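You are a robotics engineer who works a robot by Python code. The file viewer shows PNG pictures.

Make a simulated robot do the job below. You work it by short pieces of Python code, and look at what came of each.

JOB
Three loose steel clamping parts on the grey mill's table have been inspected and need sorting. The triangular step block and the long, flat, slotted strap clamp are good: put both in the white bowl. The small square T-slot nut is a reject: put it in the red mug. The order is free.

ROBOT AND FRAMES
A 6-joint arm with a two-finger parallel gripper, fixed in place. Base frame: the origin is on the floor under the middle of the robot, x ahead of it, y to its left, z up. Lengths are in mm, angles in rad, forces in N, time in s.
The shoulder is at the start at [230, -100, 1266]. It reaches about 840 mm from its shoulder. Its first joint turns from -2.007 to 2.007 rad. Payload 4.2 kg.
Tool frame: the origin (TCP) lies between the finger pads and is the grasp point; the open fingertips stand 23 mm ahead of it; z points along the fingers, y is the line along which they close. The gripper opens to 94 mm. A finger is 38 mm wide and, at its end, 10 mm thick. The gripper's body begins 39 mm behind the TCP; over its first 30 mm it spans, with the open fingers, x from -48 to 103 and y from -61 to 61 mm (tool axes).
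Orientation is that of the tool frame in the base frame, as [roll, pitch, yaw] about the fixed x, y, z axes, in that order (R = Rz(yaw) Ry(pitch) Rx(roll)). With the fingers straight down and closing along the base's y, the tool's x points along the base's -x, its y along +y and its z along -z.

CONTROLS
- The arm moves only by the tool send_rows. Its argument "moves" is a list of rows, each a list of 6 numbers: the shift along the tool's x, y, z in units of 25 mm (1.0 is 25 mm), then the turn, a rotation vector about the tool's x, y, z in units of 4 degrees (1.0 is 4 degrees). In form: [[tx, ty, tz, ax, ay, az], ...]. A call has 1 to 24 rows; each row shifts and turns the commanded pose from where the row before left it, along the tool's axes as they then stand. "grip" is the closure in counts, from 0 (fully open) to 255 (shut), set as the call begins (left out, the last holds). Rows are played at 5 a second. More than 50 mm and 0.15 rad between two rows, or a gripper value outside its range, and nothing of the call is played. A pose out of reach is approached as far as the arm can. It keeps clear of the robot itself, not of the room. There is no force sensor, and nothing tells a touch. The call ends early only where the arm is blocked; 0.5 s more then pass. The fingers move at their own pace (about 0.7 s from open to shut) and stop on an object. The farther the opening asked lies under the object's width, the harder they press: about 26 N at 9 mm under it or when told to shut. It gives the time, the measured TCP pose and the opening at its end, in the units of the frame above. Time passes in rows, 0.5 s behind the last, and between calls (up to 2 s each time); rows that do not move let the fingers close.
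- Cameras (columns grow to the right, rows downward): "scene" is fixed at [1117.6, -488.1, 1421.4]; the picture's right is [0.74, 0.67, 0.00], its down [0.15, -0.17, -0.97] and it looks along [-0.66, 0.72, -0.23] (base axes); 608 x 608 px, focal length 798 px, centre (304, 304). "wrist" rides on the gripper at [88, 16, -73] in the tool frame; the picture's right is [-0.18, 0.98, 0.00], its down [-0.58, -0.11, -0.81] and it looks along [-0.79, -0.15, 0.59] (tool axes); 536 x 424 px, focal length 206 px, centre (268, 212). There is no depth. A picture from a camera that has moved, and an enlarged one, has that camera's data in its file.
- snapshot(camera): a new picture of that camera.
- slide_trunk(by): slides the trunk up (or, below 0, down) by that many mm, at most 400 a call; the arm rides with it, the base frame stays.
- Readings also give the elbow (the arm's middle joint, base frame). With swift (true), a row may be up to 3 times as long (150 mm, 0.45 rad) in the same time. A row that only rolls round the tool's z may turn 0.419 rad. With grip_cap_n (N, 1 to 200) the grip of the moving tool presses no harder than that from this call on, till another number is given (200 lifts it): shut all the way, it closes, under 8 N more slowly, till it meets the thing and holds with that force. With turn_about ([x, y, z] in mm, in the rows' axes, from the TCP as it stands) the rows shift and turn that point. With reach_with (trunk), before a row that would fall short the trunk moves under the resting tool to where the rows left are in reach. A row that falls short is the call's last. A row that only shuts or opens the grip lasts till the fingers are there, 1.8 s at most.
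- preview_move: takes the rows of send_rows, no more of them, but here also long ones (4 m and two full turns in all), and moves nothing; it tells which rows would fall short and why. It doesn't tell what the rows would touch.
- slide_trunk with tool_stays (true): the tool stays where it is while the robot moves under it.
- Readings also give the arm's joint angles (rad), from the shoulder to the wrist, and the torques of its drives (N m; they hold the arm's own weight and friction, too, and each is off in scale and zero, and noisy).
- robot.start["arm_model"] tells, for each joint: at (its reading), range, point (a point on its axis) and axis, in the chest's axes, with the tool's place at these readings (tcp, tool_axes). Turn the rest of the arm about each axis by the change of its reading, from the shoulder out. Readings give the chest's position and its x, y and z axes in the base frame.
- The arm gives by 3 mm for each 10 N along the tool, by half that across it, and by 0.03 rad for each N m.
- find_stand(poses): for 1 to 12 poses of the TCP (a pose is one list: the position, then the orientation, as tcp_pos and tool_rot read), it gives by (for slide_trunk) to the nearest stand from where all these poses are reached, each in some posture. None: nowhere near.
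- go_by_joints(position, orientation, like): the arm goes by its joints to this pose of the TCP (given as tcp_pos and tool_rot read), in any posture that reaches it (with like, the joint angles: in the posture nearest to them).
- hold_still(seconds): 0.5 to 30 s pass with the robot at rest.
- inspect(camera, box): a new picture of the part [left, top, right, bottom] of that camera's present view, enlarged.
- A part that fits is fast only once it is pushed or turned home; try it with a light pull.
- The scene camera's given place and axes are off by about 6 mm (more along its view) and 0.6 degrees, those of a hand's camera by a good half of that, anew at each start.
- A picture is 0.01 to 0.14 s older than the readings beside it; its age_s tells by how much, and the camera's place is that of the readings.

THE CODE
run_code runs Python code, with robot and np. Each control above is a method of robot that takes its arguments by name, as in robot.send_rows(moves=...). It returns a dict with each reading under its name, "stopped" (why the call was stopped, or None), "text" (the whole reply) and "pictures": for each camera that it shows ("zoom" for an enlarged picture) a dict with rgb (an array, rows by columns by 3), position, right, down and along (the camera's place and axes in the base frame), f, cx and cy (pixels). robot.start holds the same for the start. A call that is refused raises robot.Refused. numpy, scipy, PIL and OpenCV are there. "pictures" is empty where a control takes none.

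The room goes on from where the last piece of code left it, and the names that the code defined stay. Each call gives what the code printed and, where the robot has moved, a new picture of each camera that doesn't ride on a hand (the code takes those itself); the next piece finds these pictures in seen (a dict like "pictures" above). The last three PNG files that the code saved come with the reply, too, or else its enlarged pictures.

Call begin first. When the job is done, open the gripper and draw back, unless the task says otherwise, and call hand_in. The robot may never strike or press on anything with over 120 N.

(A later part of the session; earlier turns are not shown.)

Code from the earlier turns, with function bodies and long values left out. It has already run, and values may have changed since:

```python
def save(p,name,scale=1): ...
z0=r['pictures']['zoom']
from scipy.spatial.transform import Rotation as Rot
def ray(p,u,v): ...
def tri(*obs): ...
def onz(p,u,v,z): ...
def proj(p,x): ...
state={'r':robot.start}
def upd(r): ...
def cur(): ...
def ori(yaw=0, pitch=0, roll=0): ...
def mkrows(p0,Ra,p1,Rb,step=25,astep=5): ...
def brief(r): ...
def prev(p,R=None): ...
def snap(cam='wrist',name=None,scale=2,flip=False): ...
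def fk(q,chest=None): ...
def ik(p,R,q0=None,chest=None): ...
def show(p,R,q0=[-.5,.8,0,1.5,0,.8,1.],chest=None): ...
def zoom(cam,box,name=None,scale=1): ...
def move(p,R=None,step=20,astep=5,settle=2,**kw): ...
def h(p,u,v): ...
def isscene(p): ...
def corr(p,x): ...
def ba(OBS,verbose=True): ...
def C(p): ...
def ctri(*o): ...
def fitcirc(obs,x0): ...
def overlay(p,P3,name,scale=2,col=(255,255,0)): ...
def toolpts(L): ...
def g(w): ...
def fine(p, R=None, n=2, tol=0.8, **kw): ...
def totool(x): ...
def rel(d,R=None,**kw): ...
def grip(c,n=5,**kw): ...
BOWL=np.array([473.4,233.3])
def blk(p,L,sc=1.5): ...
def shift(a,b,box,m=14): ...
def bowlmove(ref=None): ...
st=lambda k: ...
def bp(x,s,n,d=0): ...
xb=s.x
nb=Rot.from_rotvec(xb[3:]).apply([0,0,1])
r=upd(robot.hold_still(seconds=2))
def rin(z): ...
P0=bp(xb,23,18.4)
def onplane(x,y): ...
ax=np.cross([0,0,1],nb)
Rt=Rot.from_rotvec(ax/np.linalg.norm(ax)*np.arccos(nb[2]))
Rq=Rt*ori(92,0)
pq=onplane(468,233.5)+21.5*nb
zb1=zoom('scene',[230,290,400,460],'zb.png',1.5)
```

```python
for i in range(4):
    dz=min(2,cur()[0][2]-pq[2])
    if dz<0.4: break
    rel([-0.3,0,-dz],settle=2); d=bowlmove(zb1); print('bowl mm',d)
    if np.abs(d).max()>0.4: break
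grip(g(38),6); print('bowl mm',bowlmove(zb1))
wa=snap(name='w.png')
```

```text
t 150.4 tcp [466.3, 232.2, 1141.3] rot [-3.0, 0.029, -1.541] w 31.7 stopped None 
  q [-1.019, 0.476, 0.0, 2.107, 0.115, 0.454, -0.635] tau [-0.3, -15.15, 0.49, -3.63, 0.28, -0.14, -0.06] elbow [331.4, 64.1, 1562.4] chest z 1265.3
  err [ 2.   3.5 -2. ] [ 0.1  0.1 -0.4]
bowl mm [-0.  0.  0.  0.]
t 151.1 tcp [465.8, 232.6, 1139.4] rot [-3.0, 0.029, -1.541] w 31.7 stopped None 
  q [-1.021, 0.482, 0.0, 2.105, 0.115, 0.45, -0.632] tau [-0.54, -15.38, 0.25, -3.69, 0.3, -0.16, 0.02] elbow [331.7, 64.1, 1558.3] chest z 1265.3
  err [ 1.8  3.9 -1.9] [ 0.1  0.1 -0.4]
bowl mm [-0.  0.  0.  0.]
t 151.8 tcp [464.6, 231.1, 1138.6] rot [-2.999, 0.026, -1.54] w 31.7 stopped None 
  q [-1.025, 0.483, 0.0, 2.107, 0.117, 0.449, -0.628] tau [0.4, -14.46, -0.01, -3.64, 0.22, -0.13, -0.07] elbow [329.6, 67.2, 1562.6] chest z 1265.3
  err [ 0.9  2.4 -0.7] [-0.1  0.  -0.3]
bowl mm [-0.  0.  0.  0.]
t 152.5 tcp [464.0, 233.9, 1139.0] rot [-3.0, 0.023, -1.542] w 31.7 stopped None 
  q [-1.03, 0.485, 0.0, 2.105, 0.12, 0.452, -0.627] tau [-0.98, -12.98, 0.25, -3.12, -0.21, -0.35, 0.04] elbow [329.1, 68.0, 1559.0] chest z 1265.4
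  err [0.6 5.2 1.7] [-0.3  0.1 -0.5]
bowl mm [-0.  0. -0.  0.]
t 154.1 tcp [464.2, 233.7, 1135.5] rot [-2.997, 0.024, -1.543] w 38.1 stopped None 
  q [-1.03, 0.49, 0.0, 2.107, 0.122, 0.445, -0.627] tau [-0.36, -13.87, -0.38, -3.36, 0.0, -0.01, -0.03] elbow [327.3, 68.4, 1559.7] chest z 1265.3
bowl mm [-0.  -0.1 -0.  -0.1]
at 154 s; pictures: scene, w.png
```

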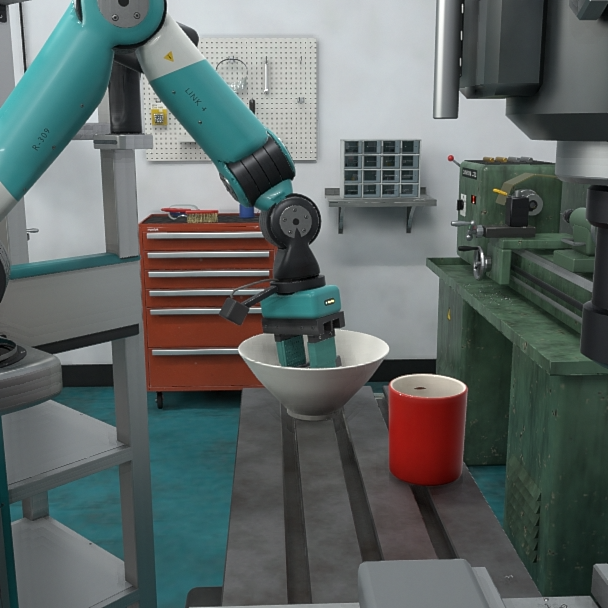

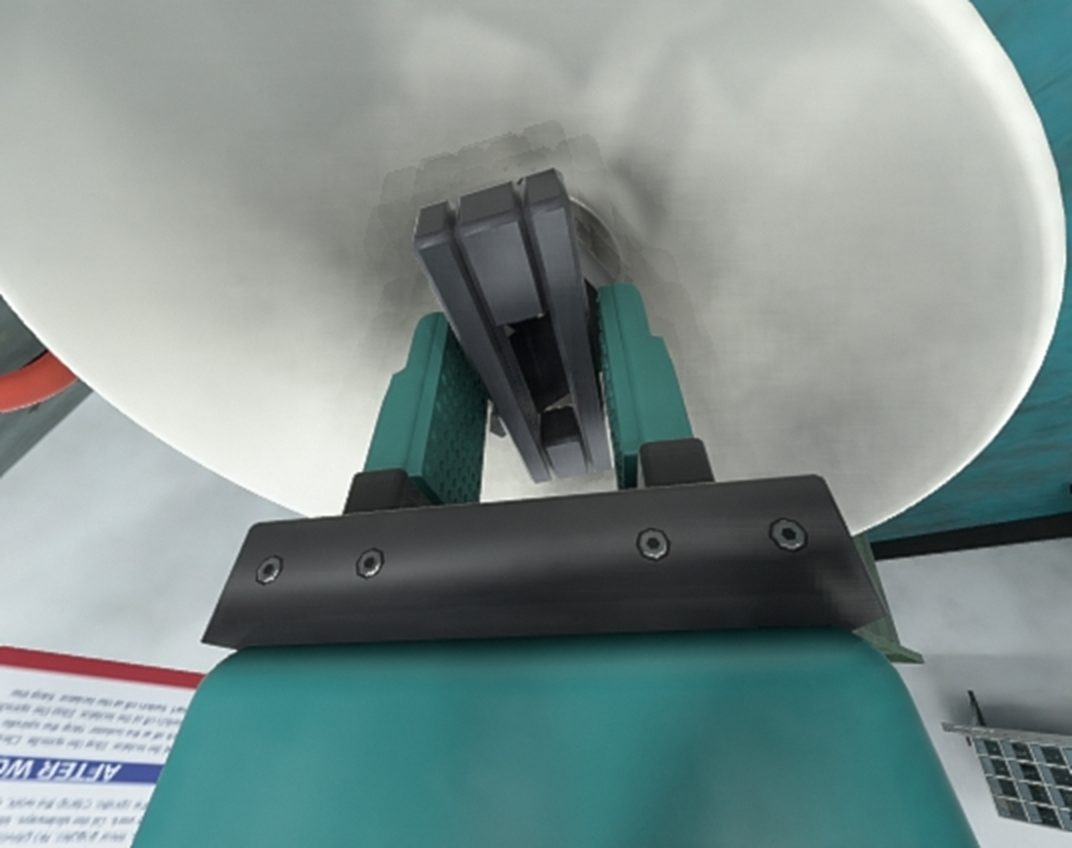

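```python
rel(2*nb,grip=g(46),settle=2)
rel(25*nb,step=5,settle=0)
move([485,250,1230],ori(60,0),step=12,astep=5,grip=g(70))
grip(0,3)
f1=zoom('wrist',[170,0,370,158],'f1.png',1.5)
upd(robot.hold_still(seconds=8))
f2=zoom('wrist',[170,0,370,158],'f2.png',1.5)
print('bowl mm',bowlmove(), np.abs(f1['rgb'].astype(int)-f2['rgb']).mean())
```

```text
t 154.8 tcp [462.6, 233.4, 1136.8] rot [-2.997, 0.024, -1.543] w 46.2 stopped None 
  q [-1.03, 0.487, 0.0, 2.105, 0.122, 0.449, -0.627] tau [-0.14, -13.74, 0.24, -3.27, 0.19, -0.13, -0.03] elbow [330.0, 69.4, 1559.7] chest z 1265.3
  err [-0.5  4.7 -2.5] [-0.2 -0.1 -0.5]
t 156.3 tcp [460.4, 233.4, 1162.1] rot [-2.997, 0.024, -1.543] w 46.2 stopped None 
  q [-1.037, 0.428, 0.0, 2.1, 0.127, 0.513, -0.63] tau [0.1, -13.38, 0.32, -3.77, 0.17, -0.09, -0.02] elbow [320.8, 53.1, 1567.7] chest z 1265.3
  err [ 0.8  5.5 -1.9] [-0.2 -0.1 -0.5]
t 158.2 tcp [486.0, 254.1, 1230.2] rot [-3.137, -0.006, -2.103] w 70.4 stopped None 
  q [-0.948, 0.408, 0.0, 1.838, 0.009, 0.899, -0.096] tau [-0.5, -14.27, 0.23, -4.48, -0.02, -0.04, -0.12] elbow [329.4, 40.3, 1572.7] chest z 1265.3
  err [1.  4.1 0.2] [-0.4 -0.1 -0.5]
t 159.2 tcp [486.1, 254.2, 1230.0] rot [-3.137, -0.006, -2.103] w 93.9 stopped None 
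  q [-0.946, 0.41, 0.0, 1.84, 0.009, 0.897, -0.096] tau [-0.41, -13.95, -0.02, -4.62, -0.01, 0.01, 0.01] elbow [329.4, 40.3, 1572.7] chest z 1265.3
bowl mm [-0.2 -0.1 -0.5 -0.3] 3.08094404158453
at 167 s; pictures: scene, f1.png, f2.png
```

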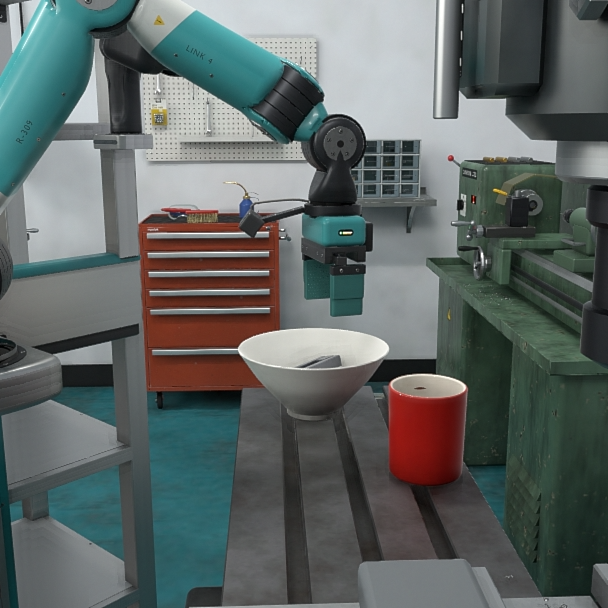

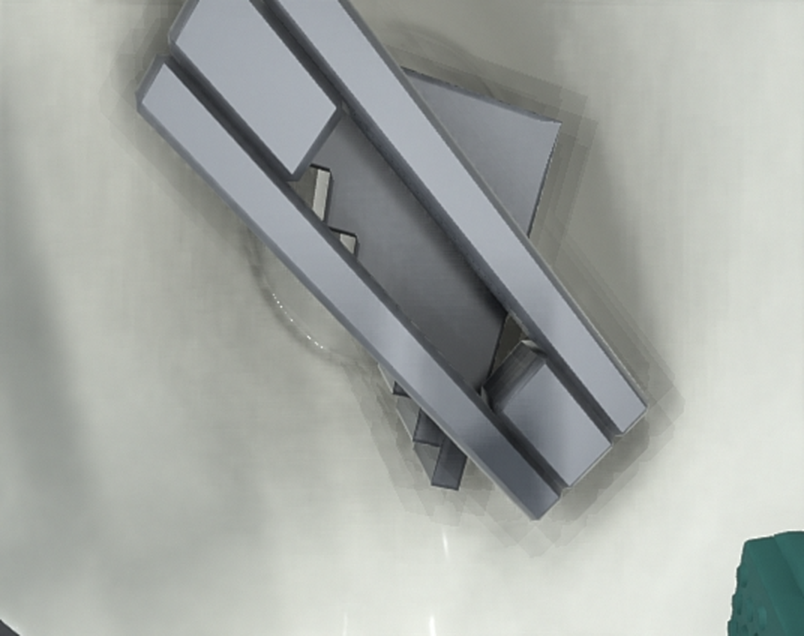

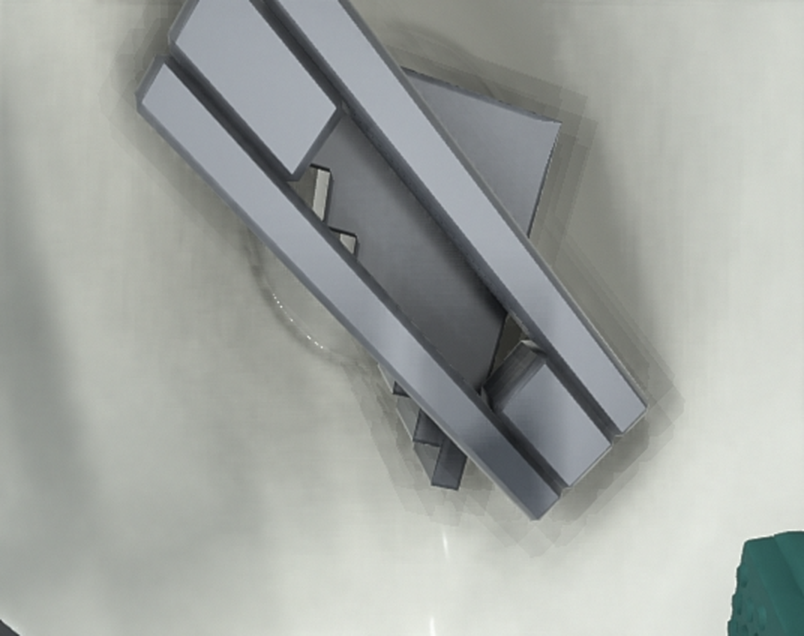

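```python
move([680,215,1290],ori(75,0),step=20)
snap(name='f1.png')
move([540,200,1350],ori(60,0),step=20)
snap(name='f2.png')
z=zoom('scene',[220,310,520,608],'f3.png',1.5)
print('mug shift px',shift(z0,z,(335,130,510,200)),'bowl',bowlmove())
```

```text
t 170.1 tcp [678.0, 218.9, 1290.3] rot [3.141, -0.004, -1.845] w 93.9 stopped None 
  q [-0.62, 0.654, 0.0, 1.208, 0.007, 1.281, -0.686] tau [-0.28, -18.45, 0.32, -5.86, 0.09, 0.08, -0.07] elbow [429.6, 38.0, 1520.3] chest z 1265.3
  err [-2.   3.9  0.3] [-0.2  0.1 -0.7]
t 172.1 tcp [539.4, 204.1, 1349.0] rot [-3.137, 0.002, -2.103] w 93.9 stopped None 
  q [-0.78, 0.271, 0.0, 1.635, 0.01, 1.232, -0.267] tau [0.05, -12.03, -0.24, -5.61, -0.06, 0.11, -0.04] elbow [321.4, -10.2, 1591.0] chest z 1265.3
  err [-0.6  4.1 -1. ] [-0.  -0.3 -0.5]
mug shift px [ 0. -0.] bowl [-0.1 -0.1 -0.5 -0.2]
at 172 s; pictures: scene, f1.png, f2.png, f3.png
```

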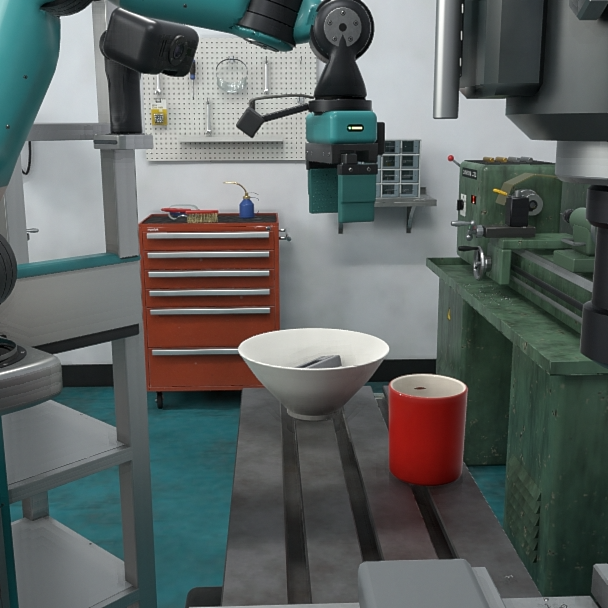

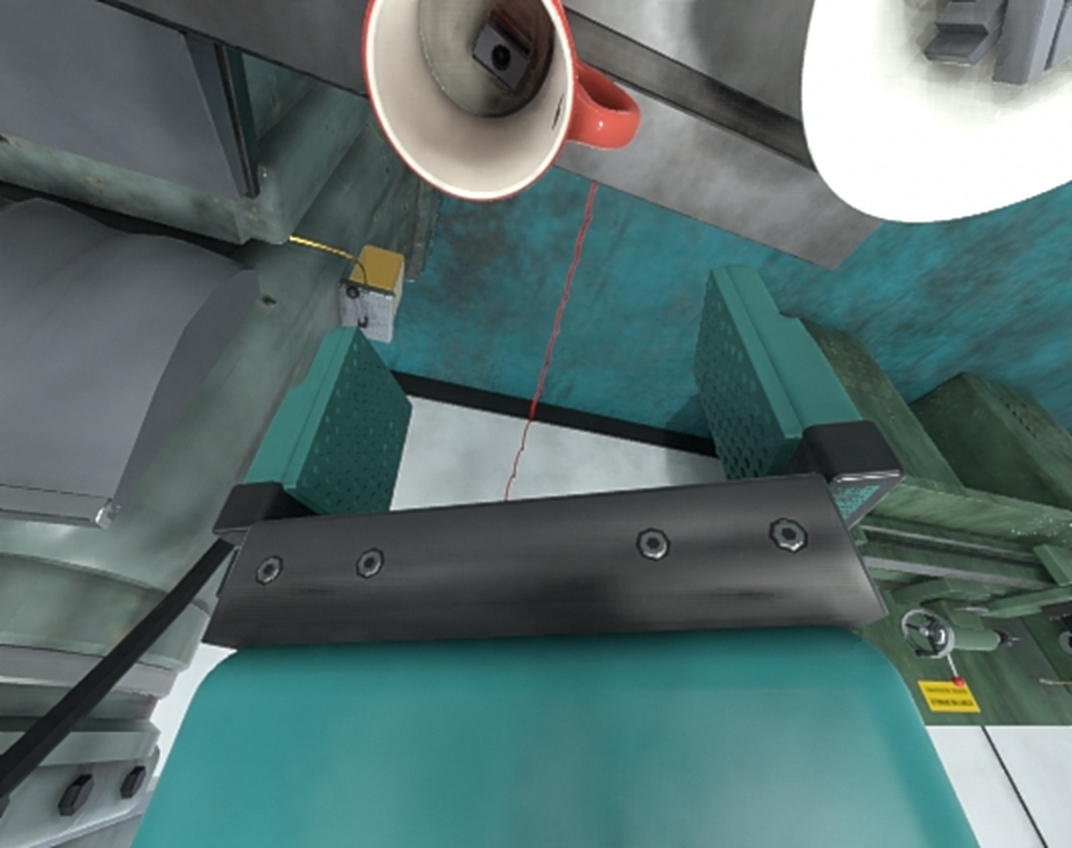

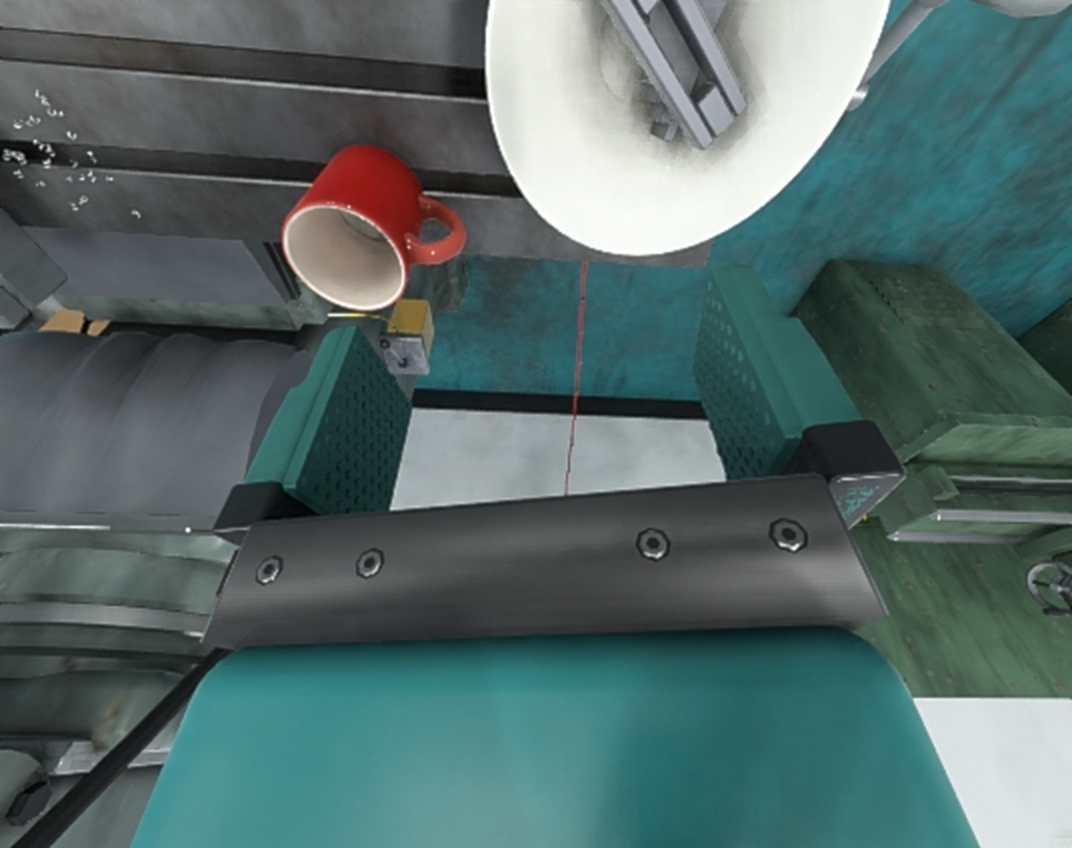

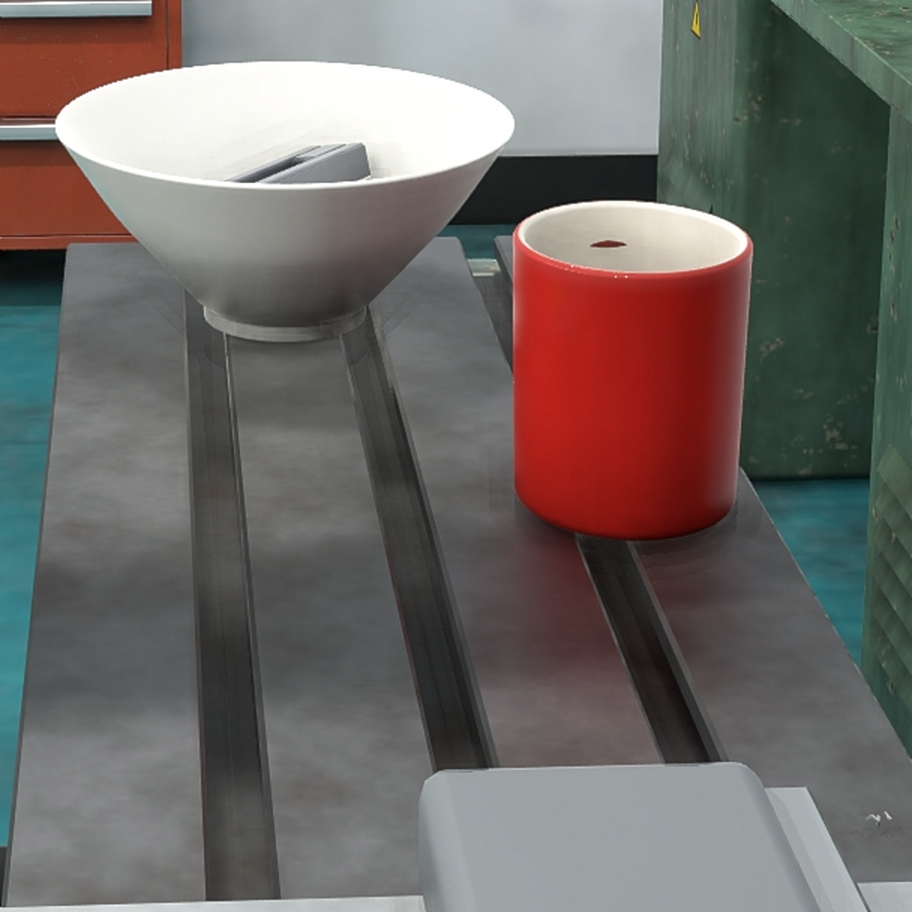

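Request:
hand_in()

```text
Handed in.
```

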